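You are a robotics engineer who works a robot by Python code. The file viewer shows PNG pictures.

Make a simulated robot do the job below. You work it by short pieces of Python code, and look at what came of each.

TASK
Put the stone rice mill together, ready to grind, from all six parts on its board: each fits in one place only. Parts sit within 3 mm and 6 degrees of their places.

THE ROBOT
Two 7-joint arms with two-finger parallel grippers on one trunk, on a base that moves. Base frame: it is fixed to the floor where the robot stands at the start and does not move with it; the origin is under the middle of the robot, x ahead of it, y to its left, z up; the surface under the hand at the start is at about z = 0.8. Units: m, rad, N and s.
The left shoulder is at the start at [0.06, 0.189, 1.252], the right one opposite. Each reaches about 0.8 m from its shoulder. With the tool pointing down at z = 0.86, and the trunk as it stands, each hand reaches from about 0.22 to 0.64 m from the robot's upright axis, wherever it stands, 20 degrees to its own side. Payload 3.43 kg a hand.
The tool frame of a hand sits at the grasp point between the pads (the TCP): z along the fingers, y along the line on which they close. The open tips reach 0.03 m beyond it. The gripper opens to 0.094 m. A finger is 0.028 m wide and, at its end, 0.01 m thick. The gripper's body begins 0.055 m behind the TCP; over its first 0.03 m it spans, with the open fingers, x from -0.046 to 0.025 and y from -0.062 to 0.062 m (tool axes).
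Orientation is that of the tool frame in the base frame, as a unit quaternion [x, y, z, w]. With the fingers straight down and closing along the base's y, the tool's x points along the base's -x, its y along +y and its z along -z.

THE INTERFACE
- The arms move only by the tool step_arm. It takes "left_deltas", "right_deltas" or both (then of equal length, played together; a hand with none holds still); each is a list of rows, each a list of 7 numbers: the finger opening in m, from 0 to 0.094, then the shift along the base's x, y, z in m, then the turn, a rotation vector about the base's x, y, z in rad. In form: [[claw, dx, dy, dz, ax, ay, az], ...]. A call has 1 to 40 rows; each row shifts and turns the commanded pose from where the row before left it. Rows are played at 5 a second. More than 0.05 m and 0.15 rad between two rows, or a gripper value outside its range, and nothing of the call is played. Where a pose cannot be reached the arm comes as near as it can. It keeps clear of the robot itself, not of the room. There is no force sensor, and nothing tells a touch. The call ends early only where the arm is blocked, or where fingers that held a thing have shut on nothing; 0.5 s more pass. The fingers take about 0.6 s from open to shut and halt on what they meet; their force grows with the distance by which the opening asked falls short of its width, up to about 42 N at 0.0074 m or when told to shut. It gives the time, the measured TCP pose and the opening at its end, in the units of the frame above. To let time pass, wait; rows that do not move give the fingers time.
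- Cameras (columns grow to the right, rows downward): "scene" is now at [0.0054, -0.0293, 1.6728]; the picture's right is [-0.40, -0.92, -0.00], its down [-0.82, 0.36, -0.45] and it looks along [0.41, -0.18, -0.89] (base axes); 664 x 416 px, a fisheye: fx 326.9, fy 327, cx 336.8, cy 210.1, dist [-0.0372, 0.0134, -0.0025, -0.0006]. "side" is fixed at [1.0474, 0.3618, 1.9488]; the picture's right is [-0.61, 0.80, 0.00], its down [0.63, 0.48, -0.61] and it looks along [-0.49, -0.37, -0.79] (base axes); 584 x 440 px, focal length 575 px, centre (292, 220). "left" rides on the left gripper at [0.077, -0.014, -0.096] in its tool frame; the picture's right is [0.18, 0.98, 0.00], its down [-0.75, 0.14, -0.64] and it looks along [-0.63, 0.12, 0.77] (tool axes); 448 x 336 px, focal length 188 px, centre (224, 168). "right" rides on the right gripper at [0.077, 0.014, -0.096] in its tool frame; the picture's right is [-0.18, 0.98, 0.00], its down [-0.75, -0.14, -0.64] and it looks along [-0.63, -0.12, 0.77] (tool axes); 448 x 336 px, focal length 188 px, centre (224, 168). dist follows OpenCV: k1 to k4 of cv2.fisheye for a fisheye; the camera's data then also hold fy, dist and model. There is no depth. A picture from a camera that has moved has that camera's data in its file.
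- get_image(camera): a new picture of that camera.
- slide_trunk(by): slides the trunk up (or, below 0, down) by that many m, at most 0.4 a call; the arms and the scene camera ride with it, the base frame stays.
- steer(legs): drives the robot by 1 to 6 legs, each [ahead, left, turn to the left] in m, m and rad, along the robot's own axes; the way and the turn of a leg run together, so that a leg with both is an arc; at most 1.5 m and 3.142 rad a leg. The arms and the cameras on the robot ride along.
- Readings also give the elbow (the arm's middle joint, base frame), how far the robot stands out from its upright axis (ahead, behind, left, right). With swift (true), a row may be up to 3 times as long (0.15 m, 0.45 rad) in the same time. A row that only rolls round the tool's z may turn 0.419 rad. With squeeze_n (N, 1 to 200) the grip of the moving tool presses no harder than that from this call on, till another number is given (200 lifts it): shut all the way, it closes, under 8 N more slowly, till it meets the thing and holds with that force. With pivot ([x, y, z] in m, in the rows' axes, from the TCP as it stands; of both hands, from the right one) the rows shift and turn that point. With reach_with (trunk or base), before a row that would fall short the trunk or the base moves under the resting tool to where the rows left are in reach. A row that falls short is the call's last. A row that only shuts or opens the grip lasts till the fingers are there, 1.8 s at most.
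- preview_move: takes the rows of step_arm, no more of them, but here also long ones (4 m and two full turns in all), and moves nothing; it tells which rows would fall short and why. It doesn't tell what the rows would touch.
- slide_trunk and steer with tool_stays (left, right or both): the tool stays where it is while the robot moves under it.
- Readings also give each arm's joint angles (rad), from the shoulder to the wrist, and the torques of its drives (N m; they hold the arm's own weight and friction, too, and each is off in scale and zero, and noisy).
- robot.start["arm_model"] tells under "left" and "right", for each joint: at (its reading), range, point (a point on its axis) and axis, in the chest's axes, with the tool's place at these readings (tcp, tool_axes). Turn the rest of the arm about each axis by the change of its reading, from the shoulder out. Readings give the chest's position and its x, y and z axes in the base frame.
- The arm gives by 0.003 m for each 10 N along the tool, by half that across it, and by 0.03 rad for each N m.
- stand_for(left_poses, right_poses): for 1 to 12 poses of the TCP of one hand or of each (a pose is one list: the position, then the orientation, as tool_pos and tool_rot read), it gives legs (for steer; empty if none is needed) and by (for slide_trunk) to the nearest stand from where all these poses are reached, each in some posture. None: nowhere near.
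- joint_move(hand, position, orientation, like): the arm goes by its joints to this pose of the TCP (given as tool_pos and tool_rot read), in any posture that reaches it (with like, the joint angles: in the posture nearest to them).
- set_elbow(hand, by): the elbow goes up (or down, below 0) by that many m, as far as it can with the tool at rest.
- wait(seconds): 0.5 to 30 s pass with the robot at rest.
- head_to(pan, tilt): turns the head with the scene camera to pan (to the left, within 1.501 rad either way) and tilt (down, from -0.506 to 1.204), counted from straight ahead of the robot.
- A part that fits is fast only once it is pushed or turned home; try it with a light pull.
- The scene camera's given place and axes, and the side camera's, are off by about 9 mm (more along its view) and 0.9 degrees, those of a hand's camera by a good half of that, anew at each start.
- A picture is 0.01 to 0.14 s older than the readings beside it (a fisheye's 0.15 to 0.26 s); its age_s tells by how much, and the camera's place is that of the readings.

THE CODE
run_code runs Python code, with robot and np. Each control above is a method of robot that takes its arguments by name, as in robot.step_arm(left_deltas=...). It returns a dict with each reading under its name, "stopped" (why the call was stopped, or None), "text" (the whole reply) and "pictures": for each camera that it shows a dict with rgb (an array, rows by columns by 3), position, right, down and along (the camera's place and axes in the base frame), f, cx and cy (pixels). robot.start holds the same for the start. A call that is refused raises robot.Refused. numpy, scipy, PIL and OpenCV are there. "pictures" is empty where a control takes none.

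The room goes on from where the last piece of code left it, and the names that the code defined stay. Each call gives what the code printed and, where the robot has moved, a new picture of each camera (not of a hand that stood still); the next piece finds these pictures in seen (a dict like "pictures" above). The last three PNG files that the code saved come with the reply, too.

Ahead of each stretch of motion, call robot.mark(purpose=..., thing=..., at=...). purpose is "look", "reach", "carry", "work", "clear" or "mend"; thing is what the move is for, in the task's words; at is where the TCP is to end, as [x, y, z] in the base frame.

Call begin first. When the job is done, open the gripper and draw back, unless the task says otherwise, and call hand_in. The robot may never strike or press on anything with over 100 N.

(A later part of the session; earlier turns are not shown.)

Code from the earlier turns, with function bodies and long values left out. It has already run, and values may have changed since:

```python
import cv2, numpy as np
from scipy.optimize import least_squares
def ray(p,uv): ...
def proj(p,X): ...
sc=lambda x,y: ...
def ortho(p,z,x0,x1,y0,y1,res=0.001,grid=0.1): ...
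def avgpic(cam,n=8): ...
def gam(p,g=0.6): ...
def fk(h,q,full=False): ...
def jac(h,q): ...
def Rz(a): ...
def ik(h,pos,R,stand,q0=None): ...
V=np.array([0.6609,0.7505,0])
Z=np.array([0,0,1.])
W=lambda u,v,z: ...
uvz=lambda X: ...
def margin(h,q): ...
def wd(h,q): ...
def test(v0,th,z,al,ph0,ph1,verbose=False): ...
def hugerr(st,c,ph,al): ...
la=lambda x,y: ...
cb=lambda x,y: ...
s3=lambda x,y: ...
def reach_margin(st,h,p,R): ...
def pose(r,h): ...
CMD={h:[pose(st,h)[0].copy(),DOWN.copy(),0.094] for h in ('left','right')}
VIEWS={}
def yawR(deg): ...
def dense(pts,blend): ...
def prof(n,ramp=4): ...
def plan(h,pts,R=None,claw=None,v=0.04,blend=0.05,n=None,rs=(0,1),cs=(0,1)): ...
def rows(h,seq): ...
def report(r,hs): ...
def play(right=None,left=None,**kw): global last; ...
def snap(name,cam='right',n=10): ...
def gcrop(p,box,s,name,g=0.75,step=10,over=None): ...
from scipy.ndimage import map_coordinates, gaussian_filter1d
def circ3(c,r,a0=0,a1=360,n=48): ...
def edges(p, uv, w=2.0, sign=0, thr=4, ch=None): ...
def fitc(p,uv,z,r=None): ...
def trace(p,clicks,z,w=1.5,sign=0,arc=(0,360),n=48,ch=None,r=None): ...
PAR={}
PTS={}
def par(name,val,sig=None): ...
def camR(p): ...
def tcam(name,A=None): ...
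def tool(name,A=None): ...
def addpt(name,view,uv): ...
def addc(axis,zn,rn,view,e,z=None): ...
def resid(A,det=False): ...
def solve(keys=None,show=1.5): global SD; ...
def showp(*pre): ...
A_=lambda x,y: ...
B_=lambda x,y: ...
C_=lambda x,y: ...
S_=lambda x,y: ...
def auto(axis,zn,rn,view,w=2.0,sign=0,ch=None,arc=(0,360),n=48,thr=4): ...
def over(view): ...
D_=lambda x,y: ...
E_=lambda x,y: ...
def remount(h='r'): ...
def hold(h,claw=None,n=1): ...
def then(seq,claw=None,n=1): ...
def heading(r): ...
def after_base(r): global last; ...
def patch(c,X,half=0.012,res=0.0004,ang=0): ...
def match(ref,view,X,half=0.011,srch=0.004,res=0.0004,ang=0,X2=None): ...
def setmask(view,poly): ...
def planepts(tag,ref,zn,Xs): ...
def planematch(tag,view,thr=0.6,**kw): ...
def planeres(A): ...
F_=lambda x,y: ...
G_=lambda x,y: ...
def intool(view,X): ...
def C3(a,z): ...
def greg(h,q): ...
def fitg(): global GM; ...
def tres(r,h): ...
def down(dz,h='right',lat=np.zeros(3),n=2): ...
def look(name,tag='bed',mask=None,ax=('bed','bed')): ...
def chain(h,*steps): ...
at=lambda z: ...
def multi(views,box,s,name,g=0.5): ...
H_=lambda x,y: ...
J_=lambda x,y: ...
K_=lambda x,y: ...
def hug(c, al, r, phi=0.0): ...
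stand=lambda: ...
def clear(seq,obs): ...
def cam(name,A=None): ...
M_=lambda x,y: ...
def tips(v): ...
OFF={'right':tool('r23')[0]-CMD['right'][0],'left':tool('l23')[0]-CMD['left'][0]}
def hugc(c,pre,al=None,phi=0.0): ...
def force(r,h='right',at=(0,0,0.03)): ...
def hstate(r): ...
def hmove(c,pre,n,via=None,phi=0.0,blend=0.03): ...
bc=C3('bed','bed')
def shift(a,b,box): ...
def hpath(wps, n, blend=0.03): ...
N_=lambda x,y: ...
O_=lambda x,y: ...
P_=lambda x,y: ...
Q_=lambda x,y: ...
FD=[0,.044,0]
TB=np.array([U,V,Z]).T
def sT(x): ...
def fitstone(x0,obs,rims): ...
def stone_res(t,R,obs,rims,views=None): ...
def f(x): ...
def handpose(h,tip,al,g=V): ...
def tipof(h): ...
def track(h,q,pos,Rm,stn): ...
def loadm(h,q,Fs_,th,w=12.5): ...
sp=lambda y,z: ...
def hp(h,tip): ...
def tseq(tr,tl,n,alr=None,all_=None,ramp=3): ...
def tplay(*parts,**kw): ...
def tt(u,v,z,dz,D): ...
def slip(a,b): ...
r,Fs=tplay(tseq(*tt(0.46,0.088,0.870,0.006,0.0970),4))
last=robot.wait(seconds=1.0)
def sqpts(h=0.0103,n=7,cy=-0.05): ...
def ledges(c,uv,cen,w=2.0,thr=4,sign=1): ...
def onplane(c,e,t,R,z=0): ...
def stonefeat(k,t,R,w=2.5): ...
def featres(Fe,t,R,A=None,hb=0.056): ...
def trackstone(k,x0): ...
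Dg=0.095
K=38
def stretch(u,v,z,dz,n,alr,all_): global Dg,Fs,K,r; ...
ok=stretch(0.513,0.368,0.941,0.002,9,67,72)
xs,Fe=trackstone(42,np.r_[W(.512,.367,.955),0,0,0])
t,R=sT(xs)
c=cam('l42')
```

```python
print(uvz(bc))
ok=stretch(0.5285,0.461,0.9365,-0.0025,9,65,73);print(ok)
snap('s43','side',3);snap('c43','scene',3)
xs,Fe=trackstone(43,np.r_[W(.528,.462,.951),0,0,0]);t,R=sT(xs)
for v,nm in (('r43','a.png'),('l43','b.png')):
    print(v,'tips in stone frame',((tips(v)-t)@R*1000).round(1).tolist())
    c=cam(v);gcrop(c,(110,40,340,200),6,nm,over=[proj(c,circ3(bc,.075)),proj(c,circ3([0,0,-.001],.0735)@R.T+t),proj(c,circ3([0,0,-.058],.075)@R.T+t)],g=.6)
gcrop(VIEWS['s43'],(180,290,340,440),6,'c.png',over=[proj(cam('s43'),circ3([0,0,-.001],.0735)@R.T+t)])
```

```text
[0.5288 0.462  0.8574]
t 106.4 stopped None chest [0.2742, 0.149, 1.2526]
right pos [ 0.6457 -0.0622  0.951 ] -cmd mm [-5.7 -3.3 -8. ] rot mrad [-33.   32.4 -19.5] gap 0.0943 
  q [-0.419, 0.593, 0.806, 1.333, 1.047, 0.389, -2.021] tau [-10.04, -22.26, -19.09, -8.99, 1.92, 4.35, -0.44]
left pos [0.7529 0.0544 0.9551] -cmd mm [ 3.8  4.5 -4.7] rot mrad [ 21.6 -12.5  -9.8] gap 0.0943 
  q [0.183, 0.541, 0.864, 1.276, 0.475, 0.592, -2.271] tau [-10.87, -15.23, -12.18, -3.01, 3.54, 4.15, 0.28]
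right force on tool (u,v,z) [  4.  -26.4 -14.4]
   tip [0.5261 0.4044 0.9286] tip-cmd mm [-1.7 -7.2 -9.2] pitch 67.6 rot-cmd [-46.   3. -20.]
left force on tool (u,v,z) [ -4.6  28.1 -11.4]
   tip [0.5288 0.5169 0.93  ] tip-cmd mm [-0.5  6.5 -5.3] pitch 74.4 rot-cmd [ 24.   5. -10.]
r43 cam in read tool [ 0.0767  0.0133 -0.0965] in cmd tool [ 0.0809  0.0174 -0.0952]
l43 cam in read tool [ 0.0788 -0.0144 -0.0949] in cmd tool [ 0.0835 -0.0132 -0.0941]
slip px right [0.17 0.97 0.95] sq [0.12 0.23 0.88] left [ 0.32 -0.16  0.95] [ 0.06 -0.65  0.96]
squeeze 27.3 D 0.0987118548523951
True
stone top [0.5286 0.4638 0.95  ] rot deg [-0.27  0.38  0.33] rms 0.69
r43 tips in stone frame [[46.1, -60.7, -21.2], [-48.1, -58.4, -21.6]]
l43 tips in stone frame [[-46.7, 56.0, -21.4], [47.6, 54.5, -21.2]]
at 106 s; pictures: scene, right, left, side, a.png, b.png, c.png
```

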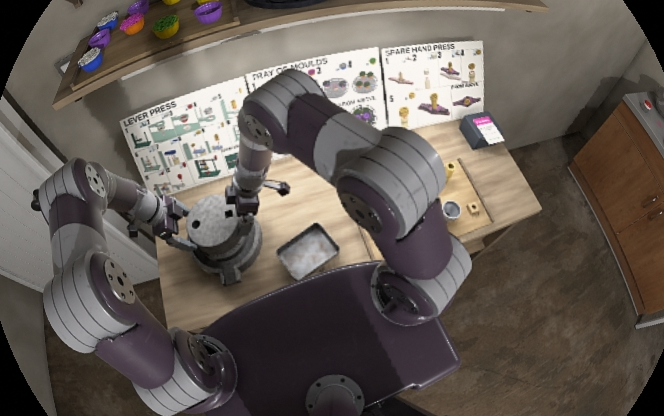

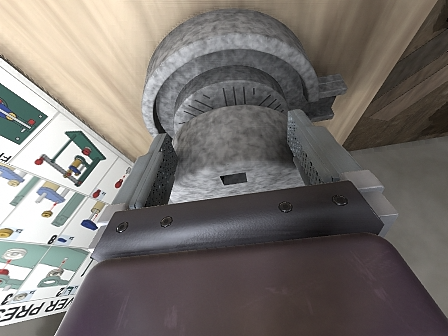

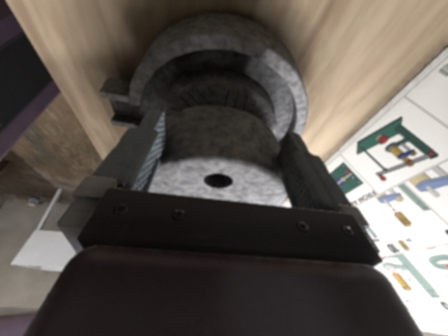

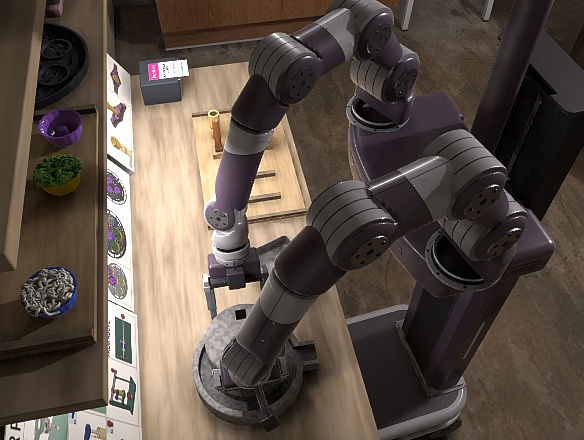

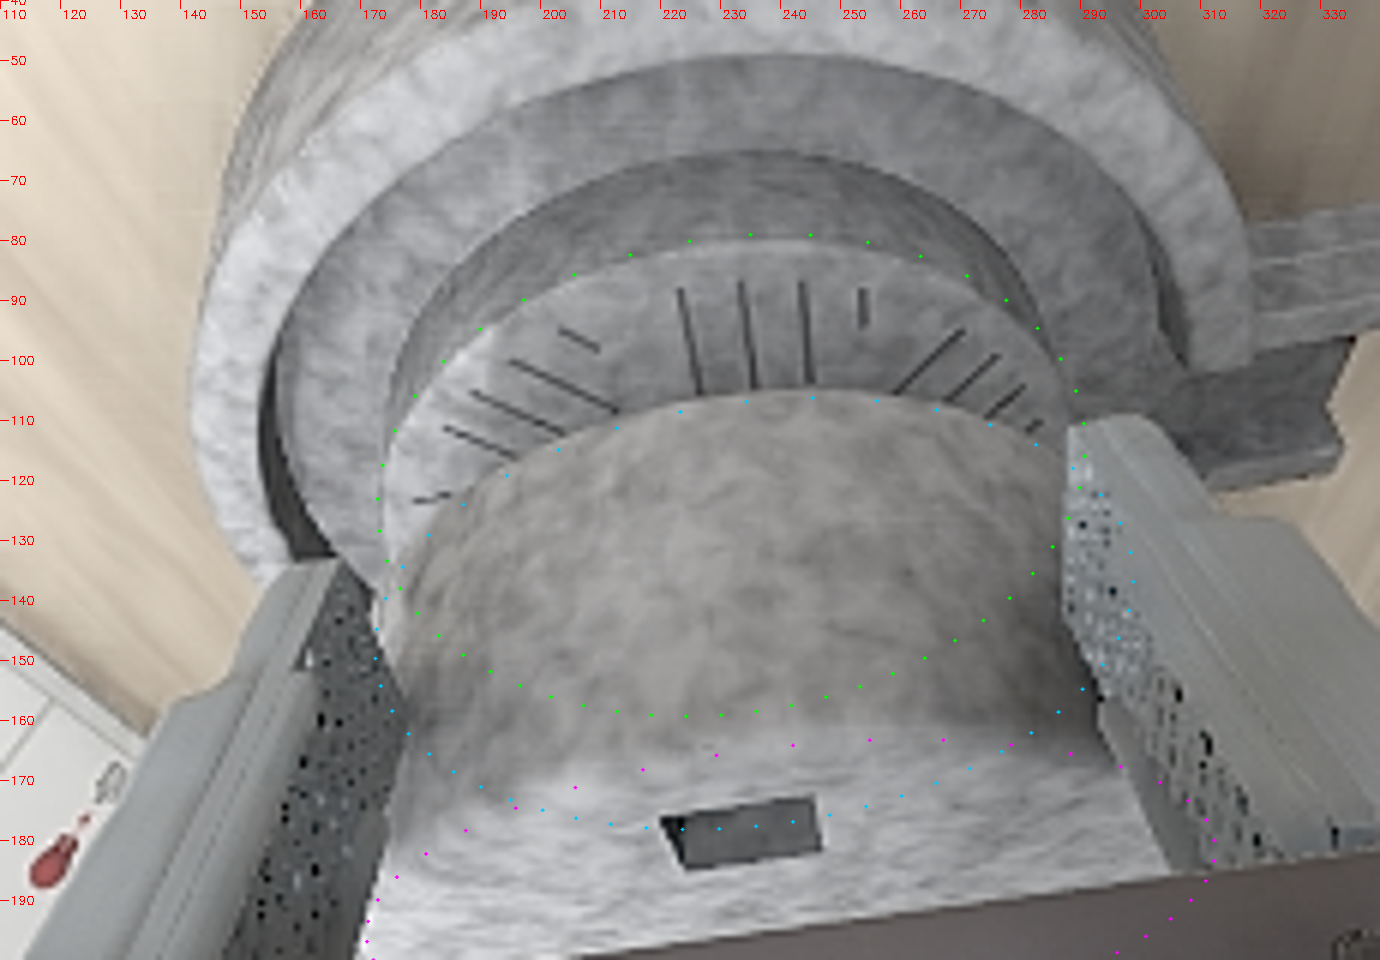

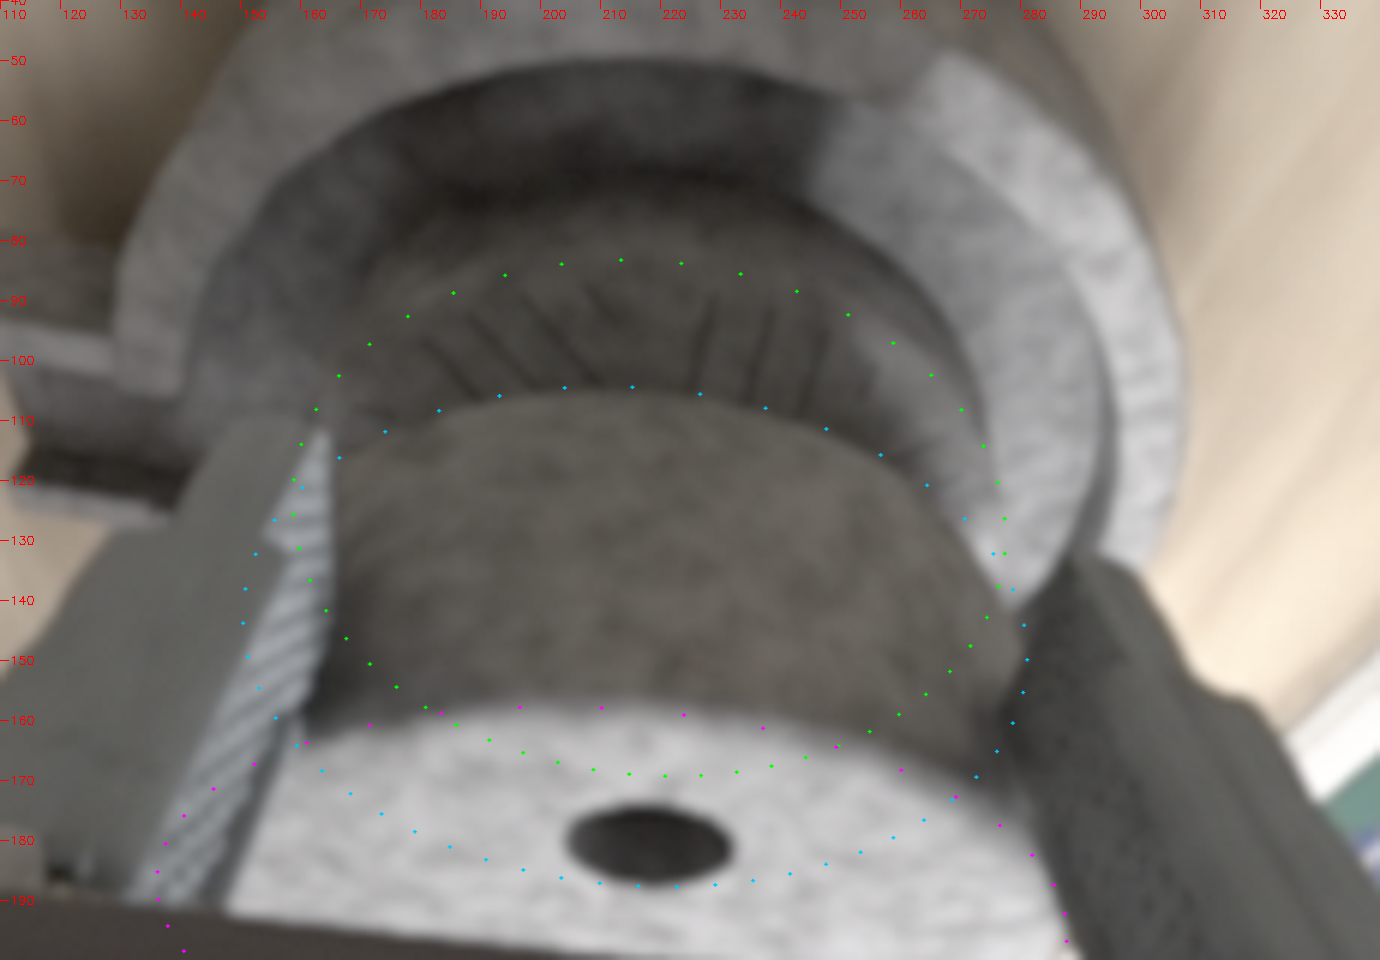

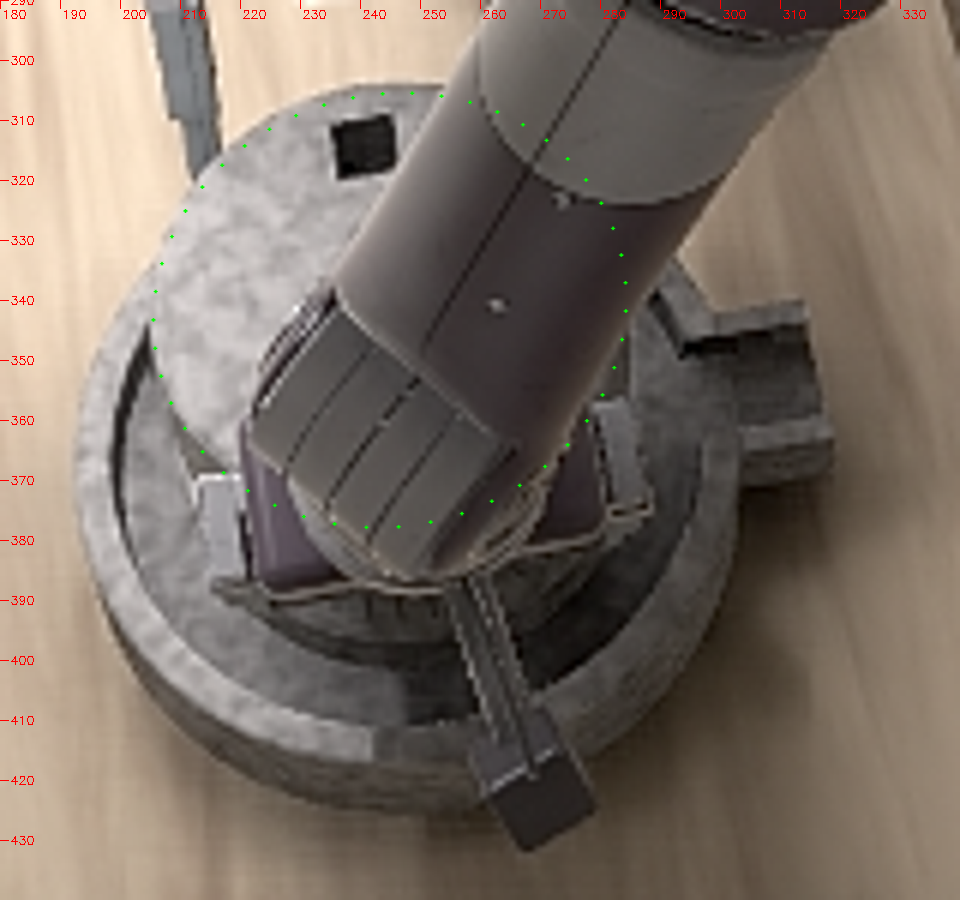

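```python
def cosarc(c,z,r,a0,a1,n=30): return circ3(np.r_[c[:2],z],r,a0-41.4,a1-41.4,n)   # angles from U
# trough inner rim: first its height and radius
e5=trace(cam('r5'),[F_(248,370),F_(300,160),F_(400,40),F_(310,585),F_(1061,290),F_(980,525),F_(850,655)],0.845,sign=1,w=2,arc=(180,450),n=60)
R6=lambda x,y:(110+x/6,40+y/6)
e43=trace(cam('r43'),[R6(257,430),R6(350,240),R6(560,92),R6(790,53),R6(1000,100),R6(1150,235)],0.845,sign=1,w=2,arc=(170,310),n=40)
for z in (0.84,0.845,0.85): print(z,fitc(cam('r5'),e5,z),fitc(cam('r43'),e43,z))
addc('bed','tr','tr','r5',e5,0.846);addc('bed','tr','tr','r43',e43)
for v in ('r6','r18','r20'): auto('bed','tr','tr',v,sign=1,w=3,arc=(170,270),n=30)
auto('bed','tr','tr','l43',sign=1,w=3,arc=(25,125),n=40,thr=1.5)
for n_,a,b in [('g1',(800,281),None),('g3',(680,287),None)]: addpt(n_,'r43',R6(*a))
PTS['g1']['r43']=np.array(R6(802,281));PTS['g3']['r43']=np.array(R6(680,287))
setmask('l42',[[(100,100),(350,100),(350,200),(100,200)],[(225,38),(272,38),(272,90),(225,90)]]);planematch('bed','l42',thr=.6)
solve();showp('m_','b_','a_bed','z_bed','z_tr','r_tr','v_r43','v_l43','v_l42')
def botedges(v,t,R,hb=0.058):
    c=cam(v);arc=(-112,-48) if v[0]=='r' else (55,112);uv=proj(c,circ3([0,0,-hb],.0745,*arc,24)@R.T+t)
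    q=dict(c);q['rgbf']=60*np.log(c['rgbf']+3);return edges(q,uv,2.5,0,thr=2.0)
def centre(k,x0,side=True):
    vr,vl,vs_='r%d'%k,'l%d'%k,'s%d'%k;x0,Fe=trackstone(k,x0);t,R=sT(x0);Fe=[f_ for f_ in Fe if f_[1]!='bot']
    if side:
        c=cam(vs_);cen=proj(c,t+R@[0,-.05,0])[0];Fe+=[f_ for f_ in [(vs_,'sq',i,ledges(c,proj(c,X[::3]@R.T+t),cen,1.5)) for i,X in enumerate(sqpts())] if len(f_[3])]
    B={v:botedges(v,t,R) for v in (vr,vl)}
    def un(x): return {**PAR,'v_'+vr:x[6:12],'v_'+vl:x[12:18]}
    def f(x):
        A=un(x);t,R=sT(x);o=[resid(A),featres(Fe,t,R,A),[(x[18]-.058)/.002,(x[19]-.0745)/.001]]
        for v in B:
            o.append((np.linalg.norm(onplane(cam(v,A),B[v],t,R,-x[18])[:,:2],axis=1)-.0745)/0.0008)
            tt_,Rt=tool(v,A);g=VIEWS[v]['gap']/2;X=(np.array([[-.014,-g,.03],[-.014,g,.03]])@Rt.T+tt_-t)@R;o.append((np.linalg.norm(X[:,:2],axis=1)-x[19])/0.001)
        return np.concatenate(o)
    s=least_squares(f,np.r_[x0,PAR['v_'+vr],PAR['v_'+vl],.058,.0745],x_scale=1e-3,loss='soft_l1',f_scale=1.5,max_nfev=20);PAR.update(un(s.x));t,R=sT(s.x)
    off=t+R@[0,0,-.058]-C3('bed','bed');print('underside centre - bed centre mm',(uvz(off)*1000).round(1),'tilt',np.degrees(uvz(s.x[3:6])).round(2),s.x[18:],(np.sqrt(np.diag(np.linalg.inv(s.jac.T@s.jac)))[:6]*1000).round(1))
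    for v in B: print(v,((tips(v)-t)@R*1000).round(1).tolist(),(np.median(np.linalg.norm(onplane(cam(v),B[v],t,R,-s.x[18])[:,:2],axis=1))*1000).round(1))
    return s.x[:6],off,B,Fe
xs,off,B,Fe=centre(43,xs)
for v,nm in (('r43','a.png'),('l43','b.png')):
    gcrop(cam(v),(110,40,340,200),5,nm,over=[np.vstack(over(v)),B[v],np.vstack([f_[3] for f_ in Fe if f_[0]==v])],g=.6)
```

```text
0.84 (array([ 0.7045, -0.0063,  0.84  ]), np.float64(0.1010195351329035), np.float64(0.6161792677933245)) (array([0.7093, 0.0032, 0.84  ]), np.float64(0.10262053821821604), np.float64(0.2323413479779589))
0.845 (array([ 0.7027, -0.0051,  0.845 ]), np.float64(0.09889381341072996), np.float64(0.6031973508701175)) (array([ 0.7051, -0.0008,  0.845 ]), np.float64(0.09971687929529734), np.float64(0.22568800340468034))
0.85 (array([ 0.7009, -0.0039,  0.85  ]), np.float64(0.0967680818108913), np.float64(0.5902129607362145)) (array([ 0.701 , -0.0049,  0.85  ]), np.float64(0.09681313628386407), np.float64(0.21903932755562588))
bed tr r6 28 shift [-0.5 -2. ] sd 0.33
bed tr r18 25 shift [-0.6 -2. ] sd 0.39
bed tr r20 26 shift [-0.1 -2.5] sd 0.31
bed tr l43 35 shift [0.8 1.9] sd 0.22
bed l42 2 [0.23 0.14 0.91] [0.09 0.16 0.03]
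cost 213.3 2276 {('hh1', 'r2'): 1.8, 'prior m_r': 1.6}
m_r [-5.4  3.6 -6.4  4.8  5.7 10.2] +- [0.3 0.7 0.6 1.8 1.5 1.2]
m_l [-1.7  0.9 -2.8 -8.5  3.2 10.8] +- [0.7 0.9 0.8 3.9 3.5 2.9]
m_s [ 0.8  1.4 14.6  2.8  7.4  7.2] +- [4.5 4.1 3.  2.9 3.3 2.8]
m_c [ 2.2  3.5  0.  -7.9  7.3  6. ] +- [6.  6.5 3.9 7.1 6.4 3.4]
z_bed [857.2] +- [0.9]
a_bed [702.3  -2.9] +- [0.7 0.8]
b_A [ 1.1 -0.3 -1.8] +- [0.8 0.6 1.4]
b_B [-0.2  0.2  1. ] +- [0.9 0.7 1.6]
b_C [-0.6 -0.3 -0.8] +- [1.  1.3 2.8]
z_tr [847.3] +- [0.9]
r_tr [98.5] +- [0.3]
v_r43 [ 0.2  0.  -0.   0.1  0.  -0.2] +- [0.6 0.6 0.7 1.9 1.8 1.9]
v_l43 [ 0.1  1.   0.7 -1.3  0.3  0.1] +- [0.6 0.8 0.8 2.1 1.8 2. ]
v_l42 [ 0.  -0.6 -0.7  0.9  0.2 -0.1] +- [0.6 0.7 0.8 2.  1.9 2. ]
stone top [0.5286 0.4611 0.9506] rot deg [-0.53  0.31 -0.21] rms 0.59
underside centre - bed centre mm [-0.9 -2.  35.9] tilt [-0.38  0.55 -0.36] [0.0588 0.0741] [0.2 0.2 0.3 6.6 7.2 3.7]
r43 [[46.5, -57.8, -22.1], [-47.7, -56.4, -22.9]] 74.4
l43 [[-46.9, 57.2, -20.8], [47.4, 56.8, -20.1]] 74.6
at 106 s; pictures: a.png, b.png
```

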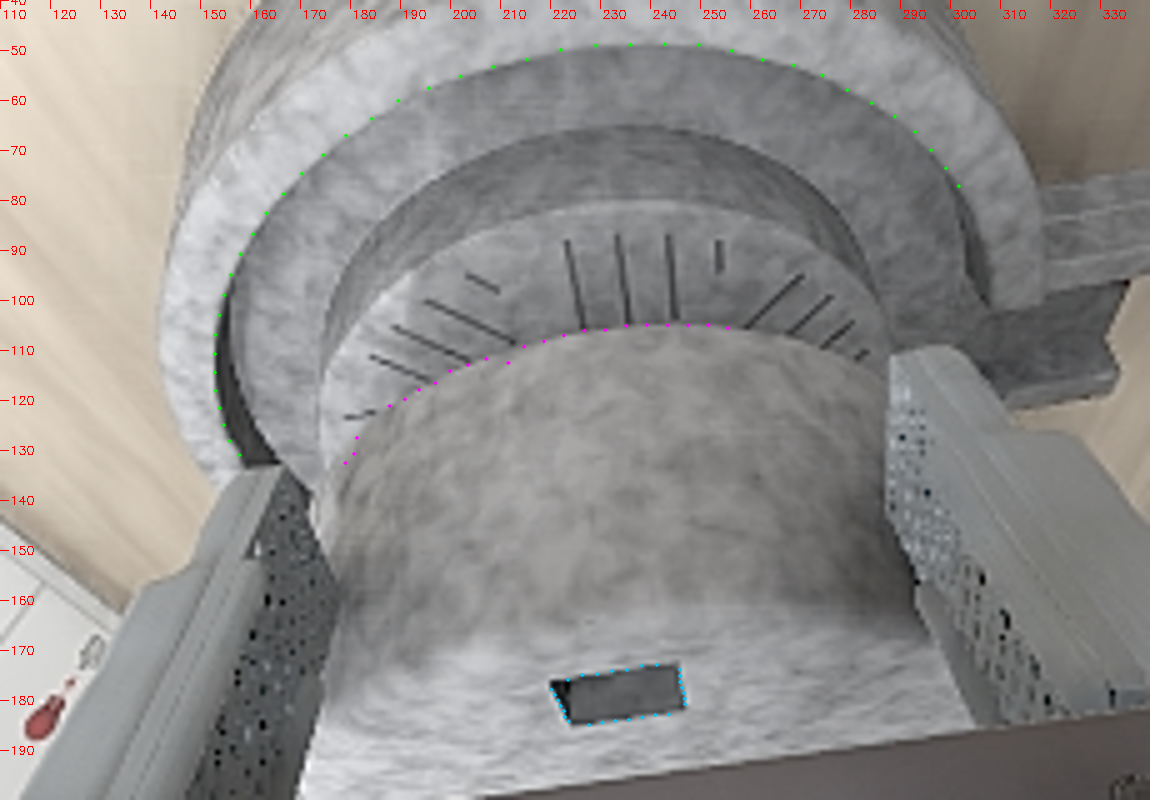

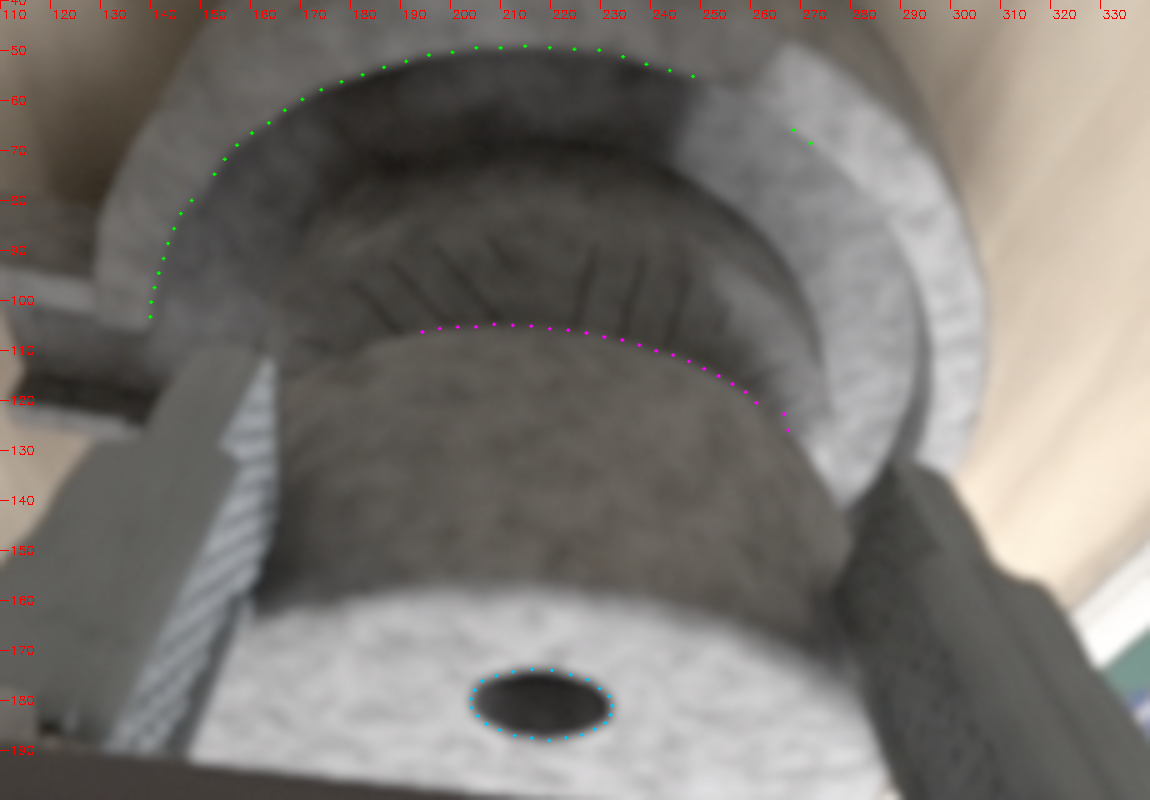

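```python
uc,vc=0.5285+0.0009,0.461+0.0018
r,Fs=tplay(tseq(*tt(uc,vc,0.9335,-0.002,Dg),2),tseq(*tt(uc,vc,0.9185,-0.002,Dg),5));K=44
def after():
    snap('r%d'%K,n=6);snap('l%d'%K,'left',6);snap('s%d'%K,'side',2);slip(K-1,K)
    auto('bed','tr','tr','r%d'%K,sign=1,w=3,arc=(170,310),n=40);auto('bed','tr','tr','l%d'%K,sign=1,w=3,arc=(25,125),n=40,thr=1.5)
    z=(pose(last,'right')[0][2]+pose(last,'left')[0][2])/2-0.0025
    print('load',(Fs['left']+Fs['right'])@TB)
    return centre(K,np.r_[xs[:2],z,xs[3:]])
xs,off,B,Fe=after()
multi(['r44','l44'],(110,40,340,200),3.3,'a.png',g=.6)
```

```text
t 108.2 stopped None chest [0.2741, 0.1488, 1.2526]
right pos [ 0.6481 -0.0617  0.9351] -cmd mm [-5.5 -3.9 -5.7] rot mrad [-33.2  31.8 -17. ] gap 0.0943 
  q [-0.421, 0.642, 0.827, 1.276, 1.077, 0.382, -2.051] tau [-11.05, -22.08, -18.94, -9.22, 2.05, 4.48, -0.44]
left pos [0.7557 0.0552 0.9354] -cmd mm [ 5.1  4.9 -6.7] rot mrad [ 22.5 -14.3  -9.7] gap 0.0943 
  q [0.188, 0.595, 0.871, 1.236, 0.49, 0.572, -2.292] tau [-10.8, -16.3, -11.1, -1.9, 3.51, 4.3, 0.26]
right force on tool (u,v,z) [  3.1 -29.9 -10.7]
   tip [0.5276 0.4064 0.9127] tip-cmd mm [-1.2 -7.6 -6.8] pitch 67.6 rot-cmd [-46.   2. -17.]
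left force on tool (u,v,z) [ -4.1  28.5 -11.2]
   tip [0.5304 0.5194 0.9102] tip-cmd mm [ 0.2  7.7 -7.3] pitch 74.5 rot-cmd [ 26.   4. -10.]
r44 cam in read tool [ 0.0761  0.0132 -0.0964] in cmd tool [ 0.0798  0.0165 -0.0974]
l44 cam in read tool [ 0.0774 -0.0137 -0.0965] in cmd tool [ 0.0836 -0.0118 -0.0943]
slip px right [0.03 0.11 0.99] sq [ 0.03 -0.02  0.99] left [ 0.05 -0.08  1.  ] [ 0.02 -0.3   0.99]
bed tr r44 39 shift [0.  0.2] sd 0.26
bed tr l44 37 shift [ 0.5 -0. ] sd 0.21
load [ -1.0454  -1.3722 -21.9416]
stone top [0.5304 0.465  0.9335] rot deg [-0.99  0.26 -0.32] rms 0.69
underside centre - bed centre mm [ 1.1  0.5 18.5] tilt [-1.02  0.38 -0.42] [0.0589 0.0741] [0.2 0.2 0.3 6.4 6.9 3.6]
r44 [[46.5, -58.0, -22.1], [-47.8, -57.0, -22.5]] 74.6
l44 [[-46.9, 56.7, -20.8], [47.4, 56.5, -20.4]] 74.6
at 108 s; pictures: scene, right, left, side, a.png
```

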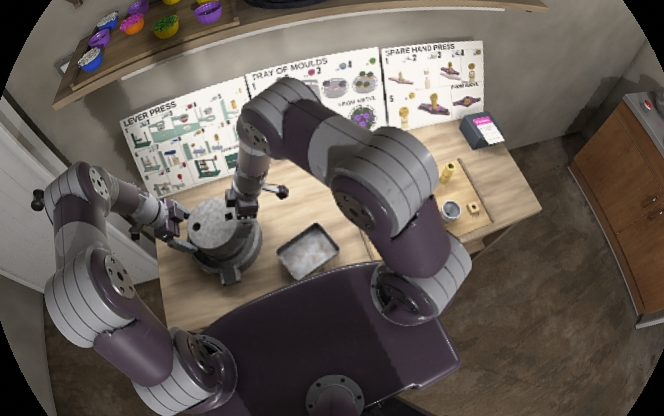

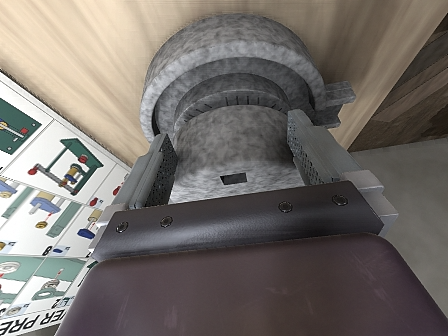

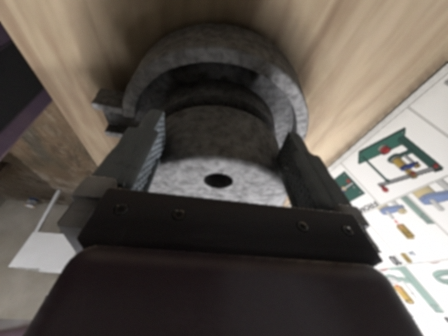

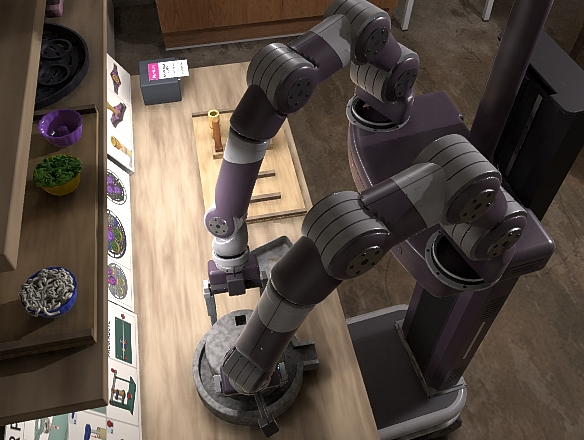

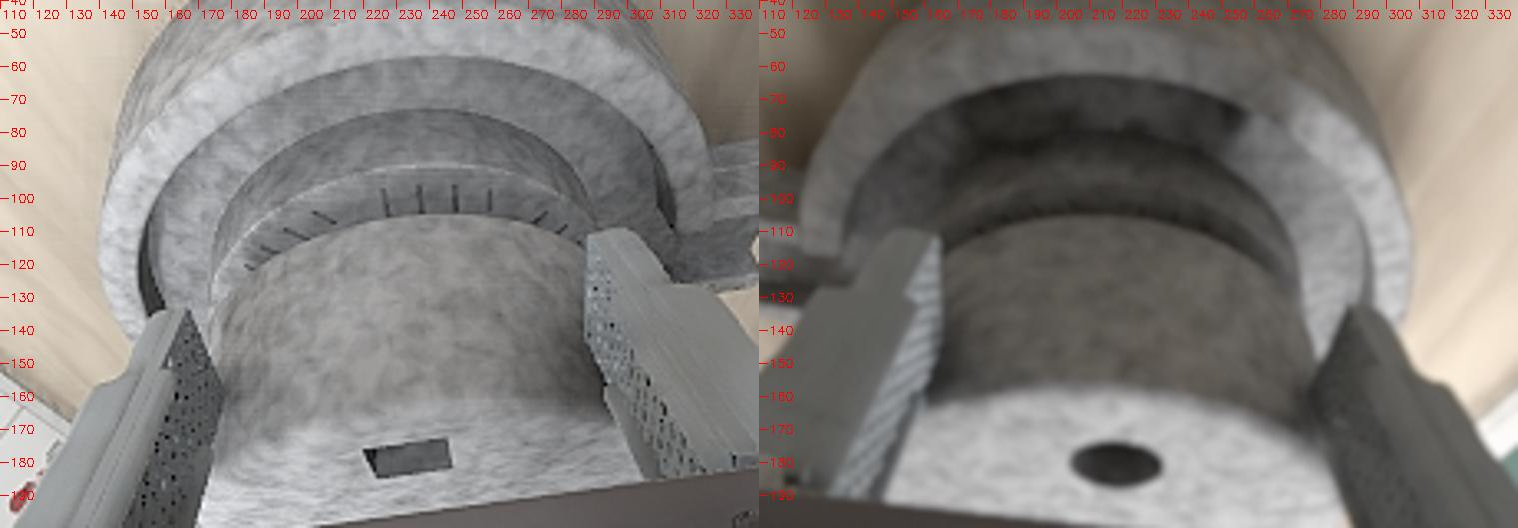

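```python
uc-=0.0009;vc-=0.0005
r,Fs=tplay(tseq(*tt(uc,vc,0.9035,-0.0005,Dg),5));K=45
xs,off,B,Fe=after()
multi(['r45','l45'],(110,40,340,200),3.3,'a.png',g=.6)
```

```text
t 109.5 stopped None chest [0.274, 0.1488, 1.2526]
right pos [ 0.6466 -0.0627  0.9195] -cmd mm [-6.  -5.2 -5.5] rot mrad [-35.2  31.4 -18.2] gap 0.0943 
  q [-0.422, 0.674, 0.857, 1.23, 1.112, 0.374, -2.086] tau [-11.04, -22.98, -19.25, -9.39, 1.98, 4.78, -0.43]
left pos [0.7537 0.0566 0.9231] -cmd mm [ 4.1  6.1 -4.7] rot mrad [ 23.5 -15.9  -7.8] gap 0.0943 
  q [0.187, 0.63, 0.881, 1.213, 0.504, 0.552, -2.309] tau [-11.59, -15.1, -10.47, -1.6, 3.49, 4.61, 0.28]
right force on tool (u,v,z) [  3.1 -29.8 -12. ]
   tip [0.5272 0.4046 0.8971] tip-cmd mm [-0.7 -8.9 -6.7] pitch 67.7 rot-cmd [-47.   0. -18.]
left force on tool (u,v,z) [-4.4 30.6 -9.4]
   tip [0.528  0.5191 0.8979] tip-cmd mm [-1.2  8.  -5.4] pitch 74.6 rot-cmd [28.  4. -8.]
r45 cam in read tool [ 0.0761  0.0139 -0.0952] in cmd tool [ 0.0807  0.0169 -0.0969]
l45 cam in read tool [ 0.0775 -0.0134 -0.0958] in cmd tool [ 0.0832 -0.0133 -0.0957]
slip px right [-0.04 -0.35  0.96] sq [-0.07 -0.09  0.98] left [-0.08  0.03  0.99] [-0.01  0.31  0.98]
bed tr r45 35 shift [-0.7 -0.6] sd 0.19
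bed tr l45 37 shift [-0.8  1. ] sd 0.15
load [ -1.306    0.7758 -21.4139]
stone top [0.5285 0.4624 0.9183] rot deg [-0.09  0.83  0.32] rms 0.63
underside centre - bed centre mm [-0.6 -0.1  3.3] tilt [-0.27  0.72 -0.55] [0.0585 0.074 ] [0.2 0.2 0.3 6.2 7.2 3.5]
r45 [[46.6, -57.2, -22.2], [-47.7, -56.2, -23.1]] 74.7
l45 [[-46.8, 57.1, -20.7], [47.5, 57.1, -19.8]] 74.4
at 110 s; pictures: scene, right, left, side, a.png
```

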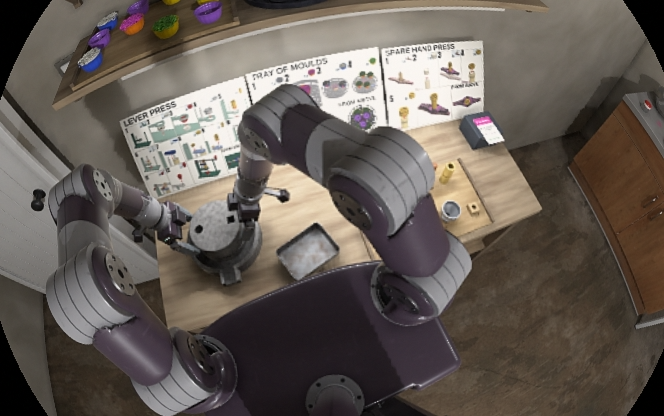

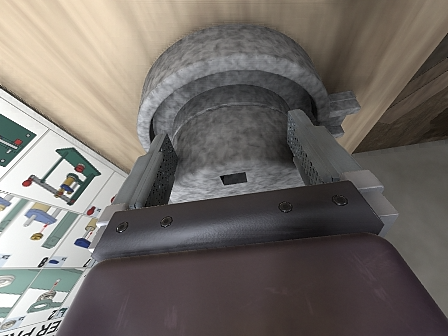

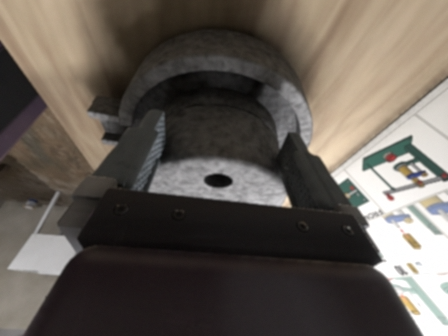

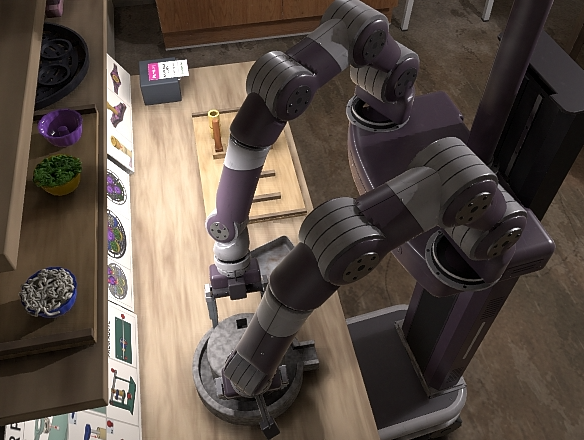

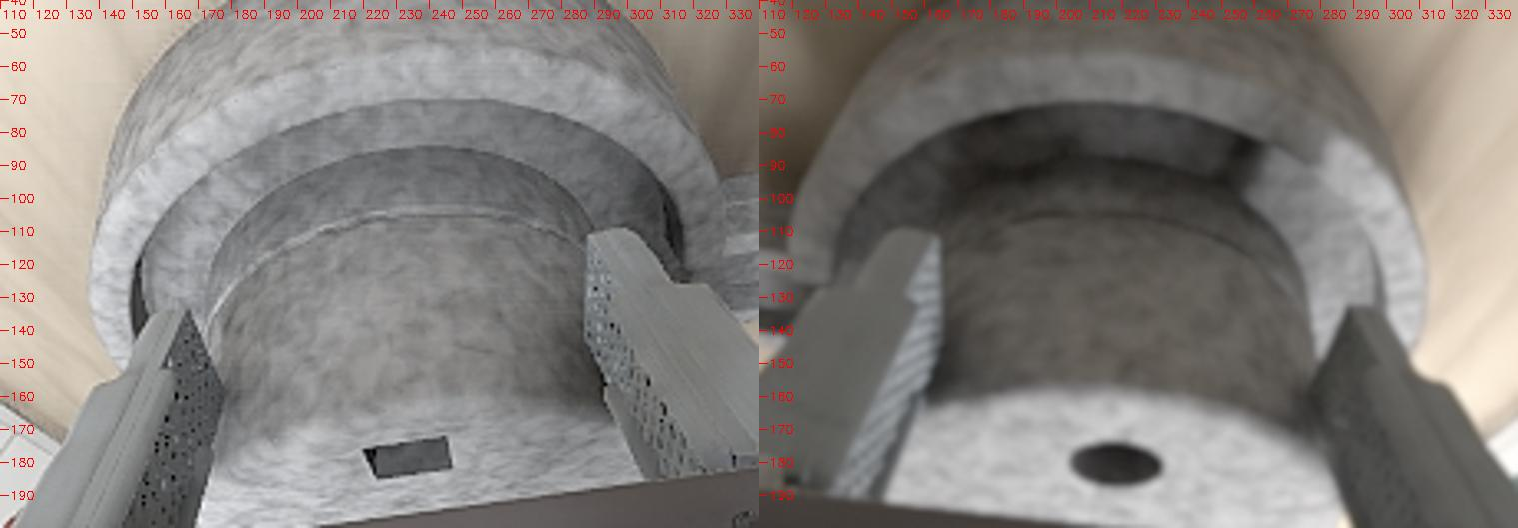

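```python
r,Fs=tplay(tseq(*tt(uc+0.0003,vc,0.8925,0.0,Dg),4));K=46
xs,off,B,Fe=after()
multi(['r46','l46'],(110,40,340,200),3.3,'a.png',g=.6)
snap('c46','scene',2);gcrop(VIEWS['c46'],(400,140,510,250),7,'b.png',g=1);multi(['s0','s46'],(195,95,290,165),7,'c.png',g=1)
```

```text
t 110.5 stopped None chest [0.2685, 0.1521, 1.2528]
right pos [ 0.6457 -0.0622  0.9171] -cmd mm [-7.1 -4.5  3.3] rot mrad [-19.5  15.7 -16. ] gap 0.0943 
  q [-0.41, 0.691, 0.873, 1.192, 1.134, 0.393, -2.119] tau [-9.43, -12.72, -11.79, -5.96, 1.28, 2.85, -0.41]
left pos [0.7537 0.0568 0.9228] -cmd mm [3.9 6.5 5.7] rot mrad [12.9 -7.4 -8.7] gap 0.0943 
  q [0.194, 0.661, 0.869, 1.185, 0.51, 0.572, -2.316] tau [-11.97, -6.05, -4.27, 0.03, 3.16, 2.95, 0.17]
right force on tool (u,v,z) [ -0.2 -28.5  12.4]
   tip [0.5261 0.4049 0.8952] tip-cmd mm [-2.  -8.6  2.7] pitch 66.4 rot-cmd [-25.  -1. -16.]
left force on tool (u,v,z) [-7.5 31.6 16.6]
   tip [0.5278 0.519  0.8979] tip-cmd mm [-1.7  7.8  5.4] pitch 73.8 rot-cmd [15.  3. -9.]
r46 cam in read tool [ 0.0762  0.0144 -0.0963] in cmd tool [ 0.0794  0.0186 -0.1045]
l46 cam in read tool [ 0.0771 -0.0146 -0.0957] in cmd tool [ 0.0813 -0.0149 -0.1045]
slip px right [0.03 0.29 0.97] sq [0.03 0.09 0.99] left [-0.12  0.02  0.99] [-0.05  0.44  0.97]
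bed tr r46 37 shift [-1.5 -0. ] sd 0.21
bed tr l46 37 shift [-1.2  0.7] sd 0.18
load [-7.6911  3.0848 28.9987]
stone top [0.5276 0.4626 0.918 ] rot deg [0.57 0.   0.06] rms 0.7
underside centre - bed centre mm [-0.3  0.4  3.1] tilt [ 0.23  0.05 -0.48] [0.0589 0.0741] [0.2 0.2 0.3 6.7 7.2 3.7]
r46 [[46.5, -57.4, -22.3], [-47.8, -56.4, -22.7]] 74.7
l46 [[-47.0, 57.2, -20.3], [47.3, 57.4, -20.1]] 74.1
at 111 s; pictures: scene, side, a.png, b.png, c.png
```

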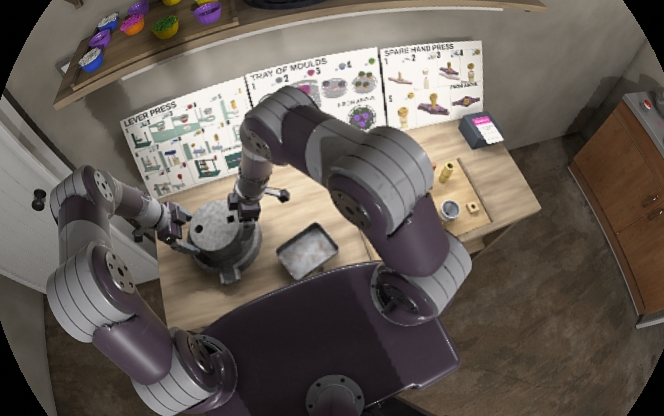

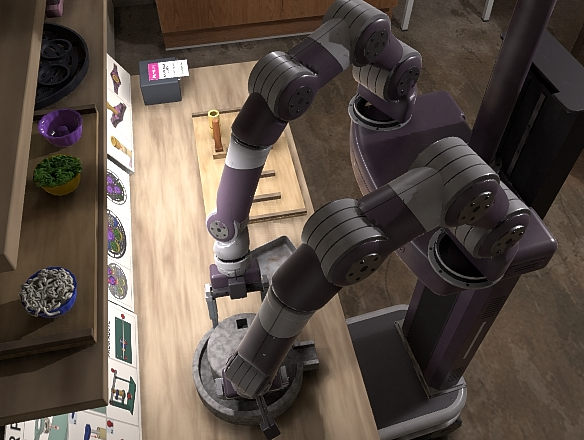

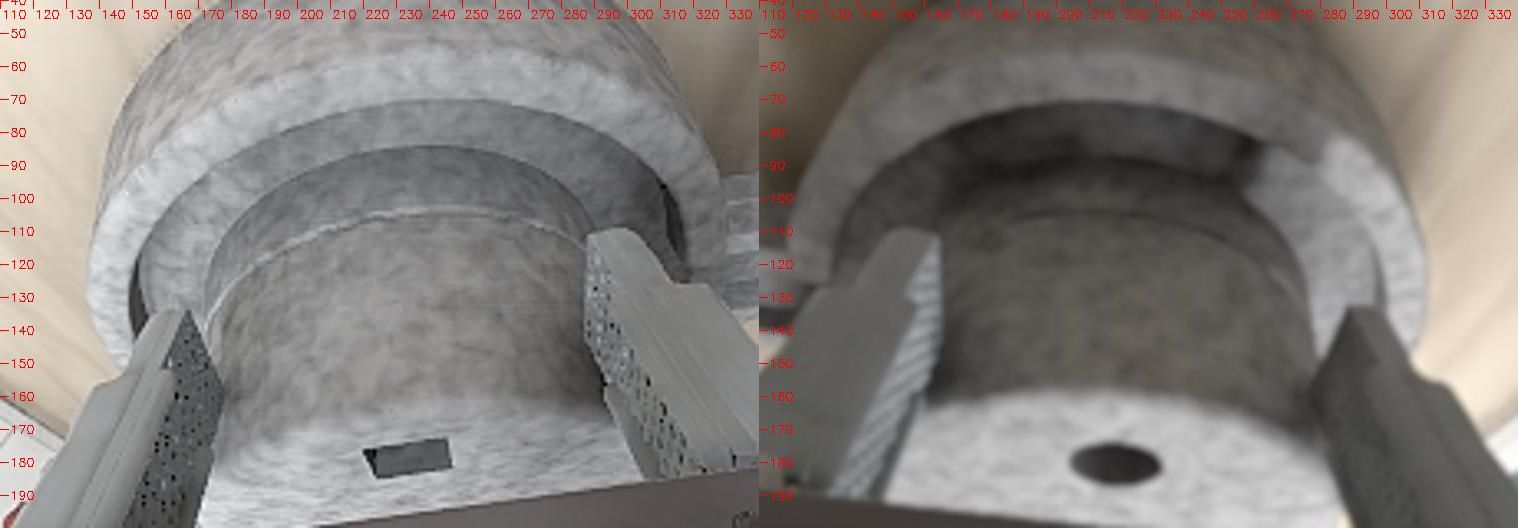

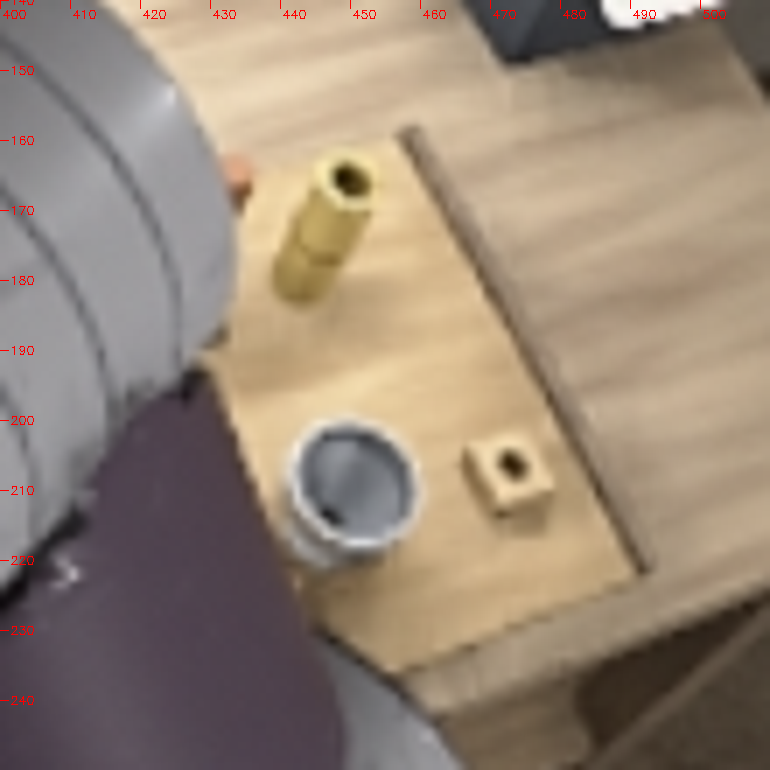

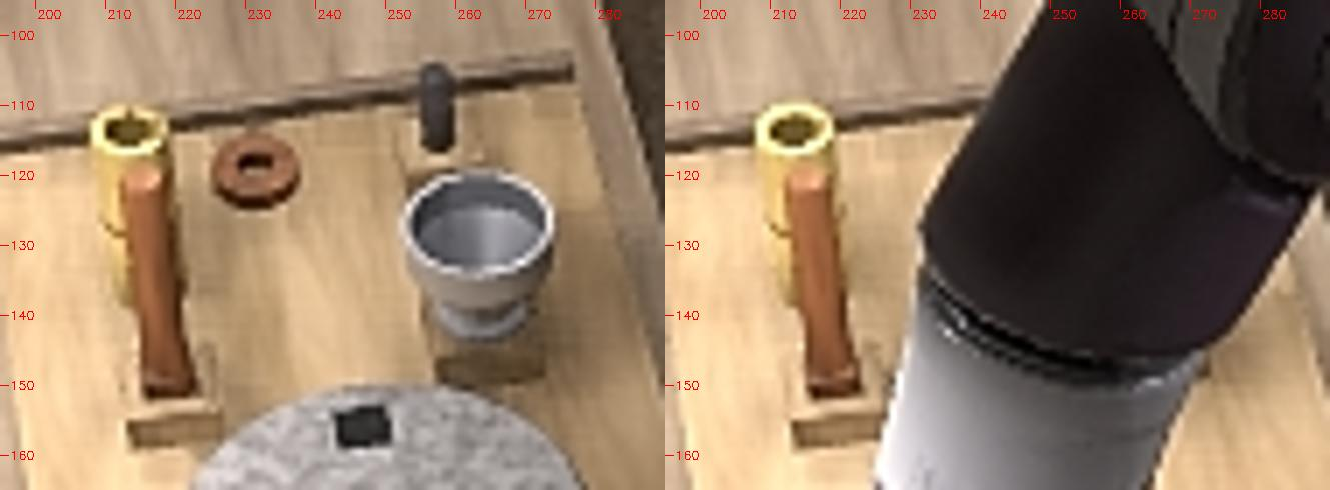

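```python
park=W(0.36,0.70,1.05)
robot.mark(purpose='clear',thing='runner stone',at=[float(a) for a in handpose('right',W(uc,vc-0.075,0.90),66)[0]])
r,Fs=tplay(tseq(*tt(uc,vc,0.8965,0.002,0.108),2),tseq(*tt(uc,vc,0.90,0.002,0.15),3))
snap('r47');snap('l47','left');snap('s47','side',2)
hop=C3('hop','hop');robot.mark(purpose='reach',thing='hopper',at=[float(hop[0]),float(hop[1]),0.891])
OFF['right']=np.array([-0.0005,-0.0005,0.0005])
n=22
sr=plan('right',[W(0.49,0.27,0.97),W(0.39,-0.12,0.965),np.r_[hop[:2],0.925]-OFF['right']],yawR(-41.4),0.078,n=n,blend=0.06,rs=(0.08,0.8),cs=(0.3,0.9))
sl=plan('left',[CMD['left'][0]+0.06*V+0.03*Z,park],yawR(-90),0.094,n=n,blend=0.05,rs=(0.15,1))
OB={'peg':(PAR['p_pegtop'],.009),'hop':(hop,.029),'slv':(C3('slv','slv'),.015),'run':(bc+0.061*Z,.075)}
pv=robot.preview_move(right_deltas=rows('right',sr),left_deltas=rows('left',sl))['text'];print(pv,clear(sr,OB),clear(sl,OB))
if pv.startswith('every'):
    r=play(sr,sl);snap('r48');snap('s48','side',3);snap('c48','scene',3)
    c=cam('r48');gcrop(c,(110,40,340,210),6,'a.png',over=[proj(c,circ3(hop,PAR['r_hi'][0]))])
    c=cam('s48');gcrop(c,(180,290,340,440),6,'b.png',over=[proj(c,circ3(bc+0.06*Z,.0735))])
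```

```text
t 112.7 stopped None chest [0.2719, 0.1516, 1.2524]
right pos [ 0.634  -0.0768  0.9198] -cmd mm [-1.3  0.4 -0.5] rot mrad [-8.6  3.2  0.9] gap 0.0942 
  q [-0.36, 0.63, 0.946, 1.192, 1.162, 0.417, -2.213] tau [0.31, -13.04, -9.33, -1.76, 0.2, 0.32, -0.02]
left pos [0.7655 0.0691 0.9229] -cmd mm [-1.4 -1.  -2.7] rot mrad [-2.   8.5 -1. ] gap 0.0942 
  q [0.244, 0.663, 0.864, 1.171, 0.511, 0.611, -2.353] tau [0.96, -12.52, -9.46, -2.2, 0.11, 0.37, -0.08]
right force on tool (u,v,z) [-0.9 -1.6  1.5]
   tip [0.5266 0.3866 0.8983] tip-cmd mm [-1.2 -0.8 -0.7] pitch 65.5 rot-cmd [-9. -3.  1.]
left force on tool (u,v,z) [ 0.6 -0.5  1.1]
   tip [0.5287 0.5354 0.8985] tip-cmd mm [-0.5 -1.9 -2.5] pitch 72.6 rot-cmd [-7.  5. -1.]
r47 cam in read tool [ 0.0758  0.0149 -0.0957] in cmd tool [ 0.0758  0.0162 -0.0962]
l47 cam in read tool [ 0.0773 -0.0141 -0.0976] in cmd tool [ 0.0771 -0.014  -0.0941]
right hand would fall short: row 18, 19, 20, 22 (row 18: the arm can't take that pose from this posture; short by 0.021 m and 0.0 rad; another posture of the arm reaches the last pose; with reach_with the robot looks for a place from which the rows are in reach) {'peg': 84, 'hop': 28, 'slv': 93, 'run': 14} {'peg': 699, 'hop': 694, 'slv': 764, 'run': 14}
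at 113 s; pictures: scene, right, left, side
```

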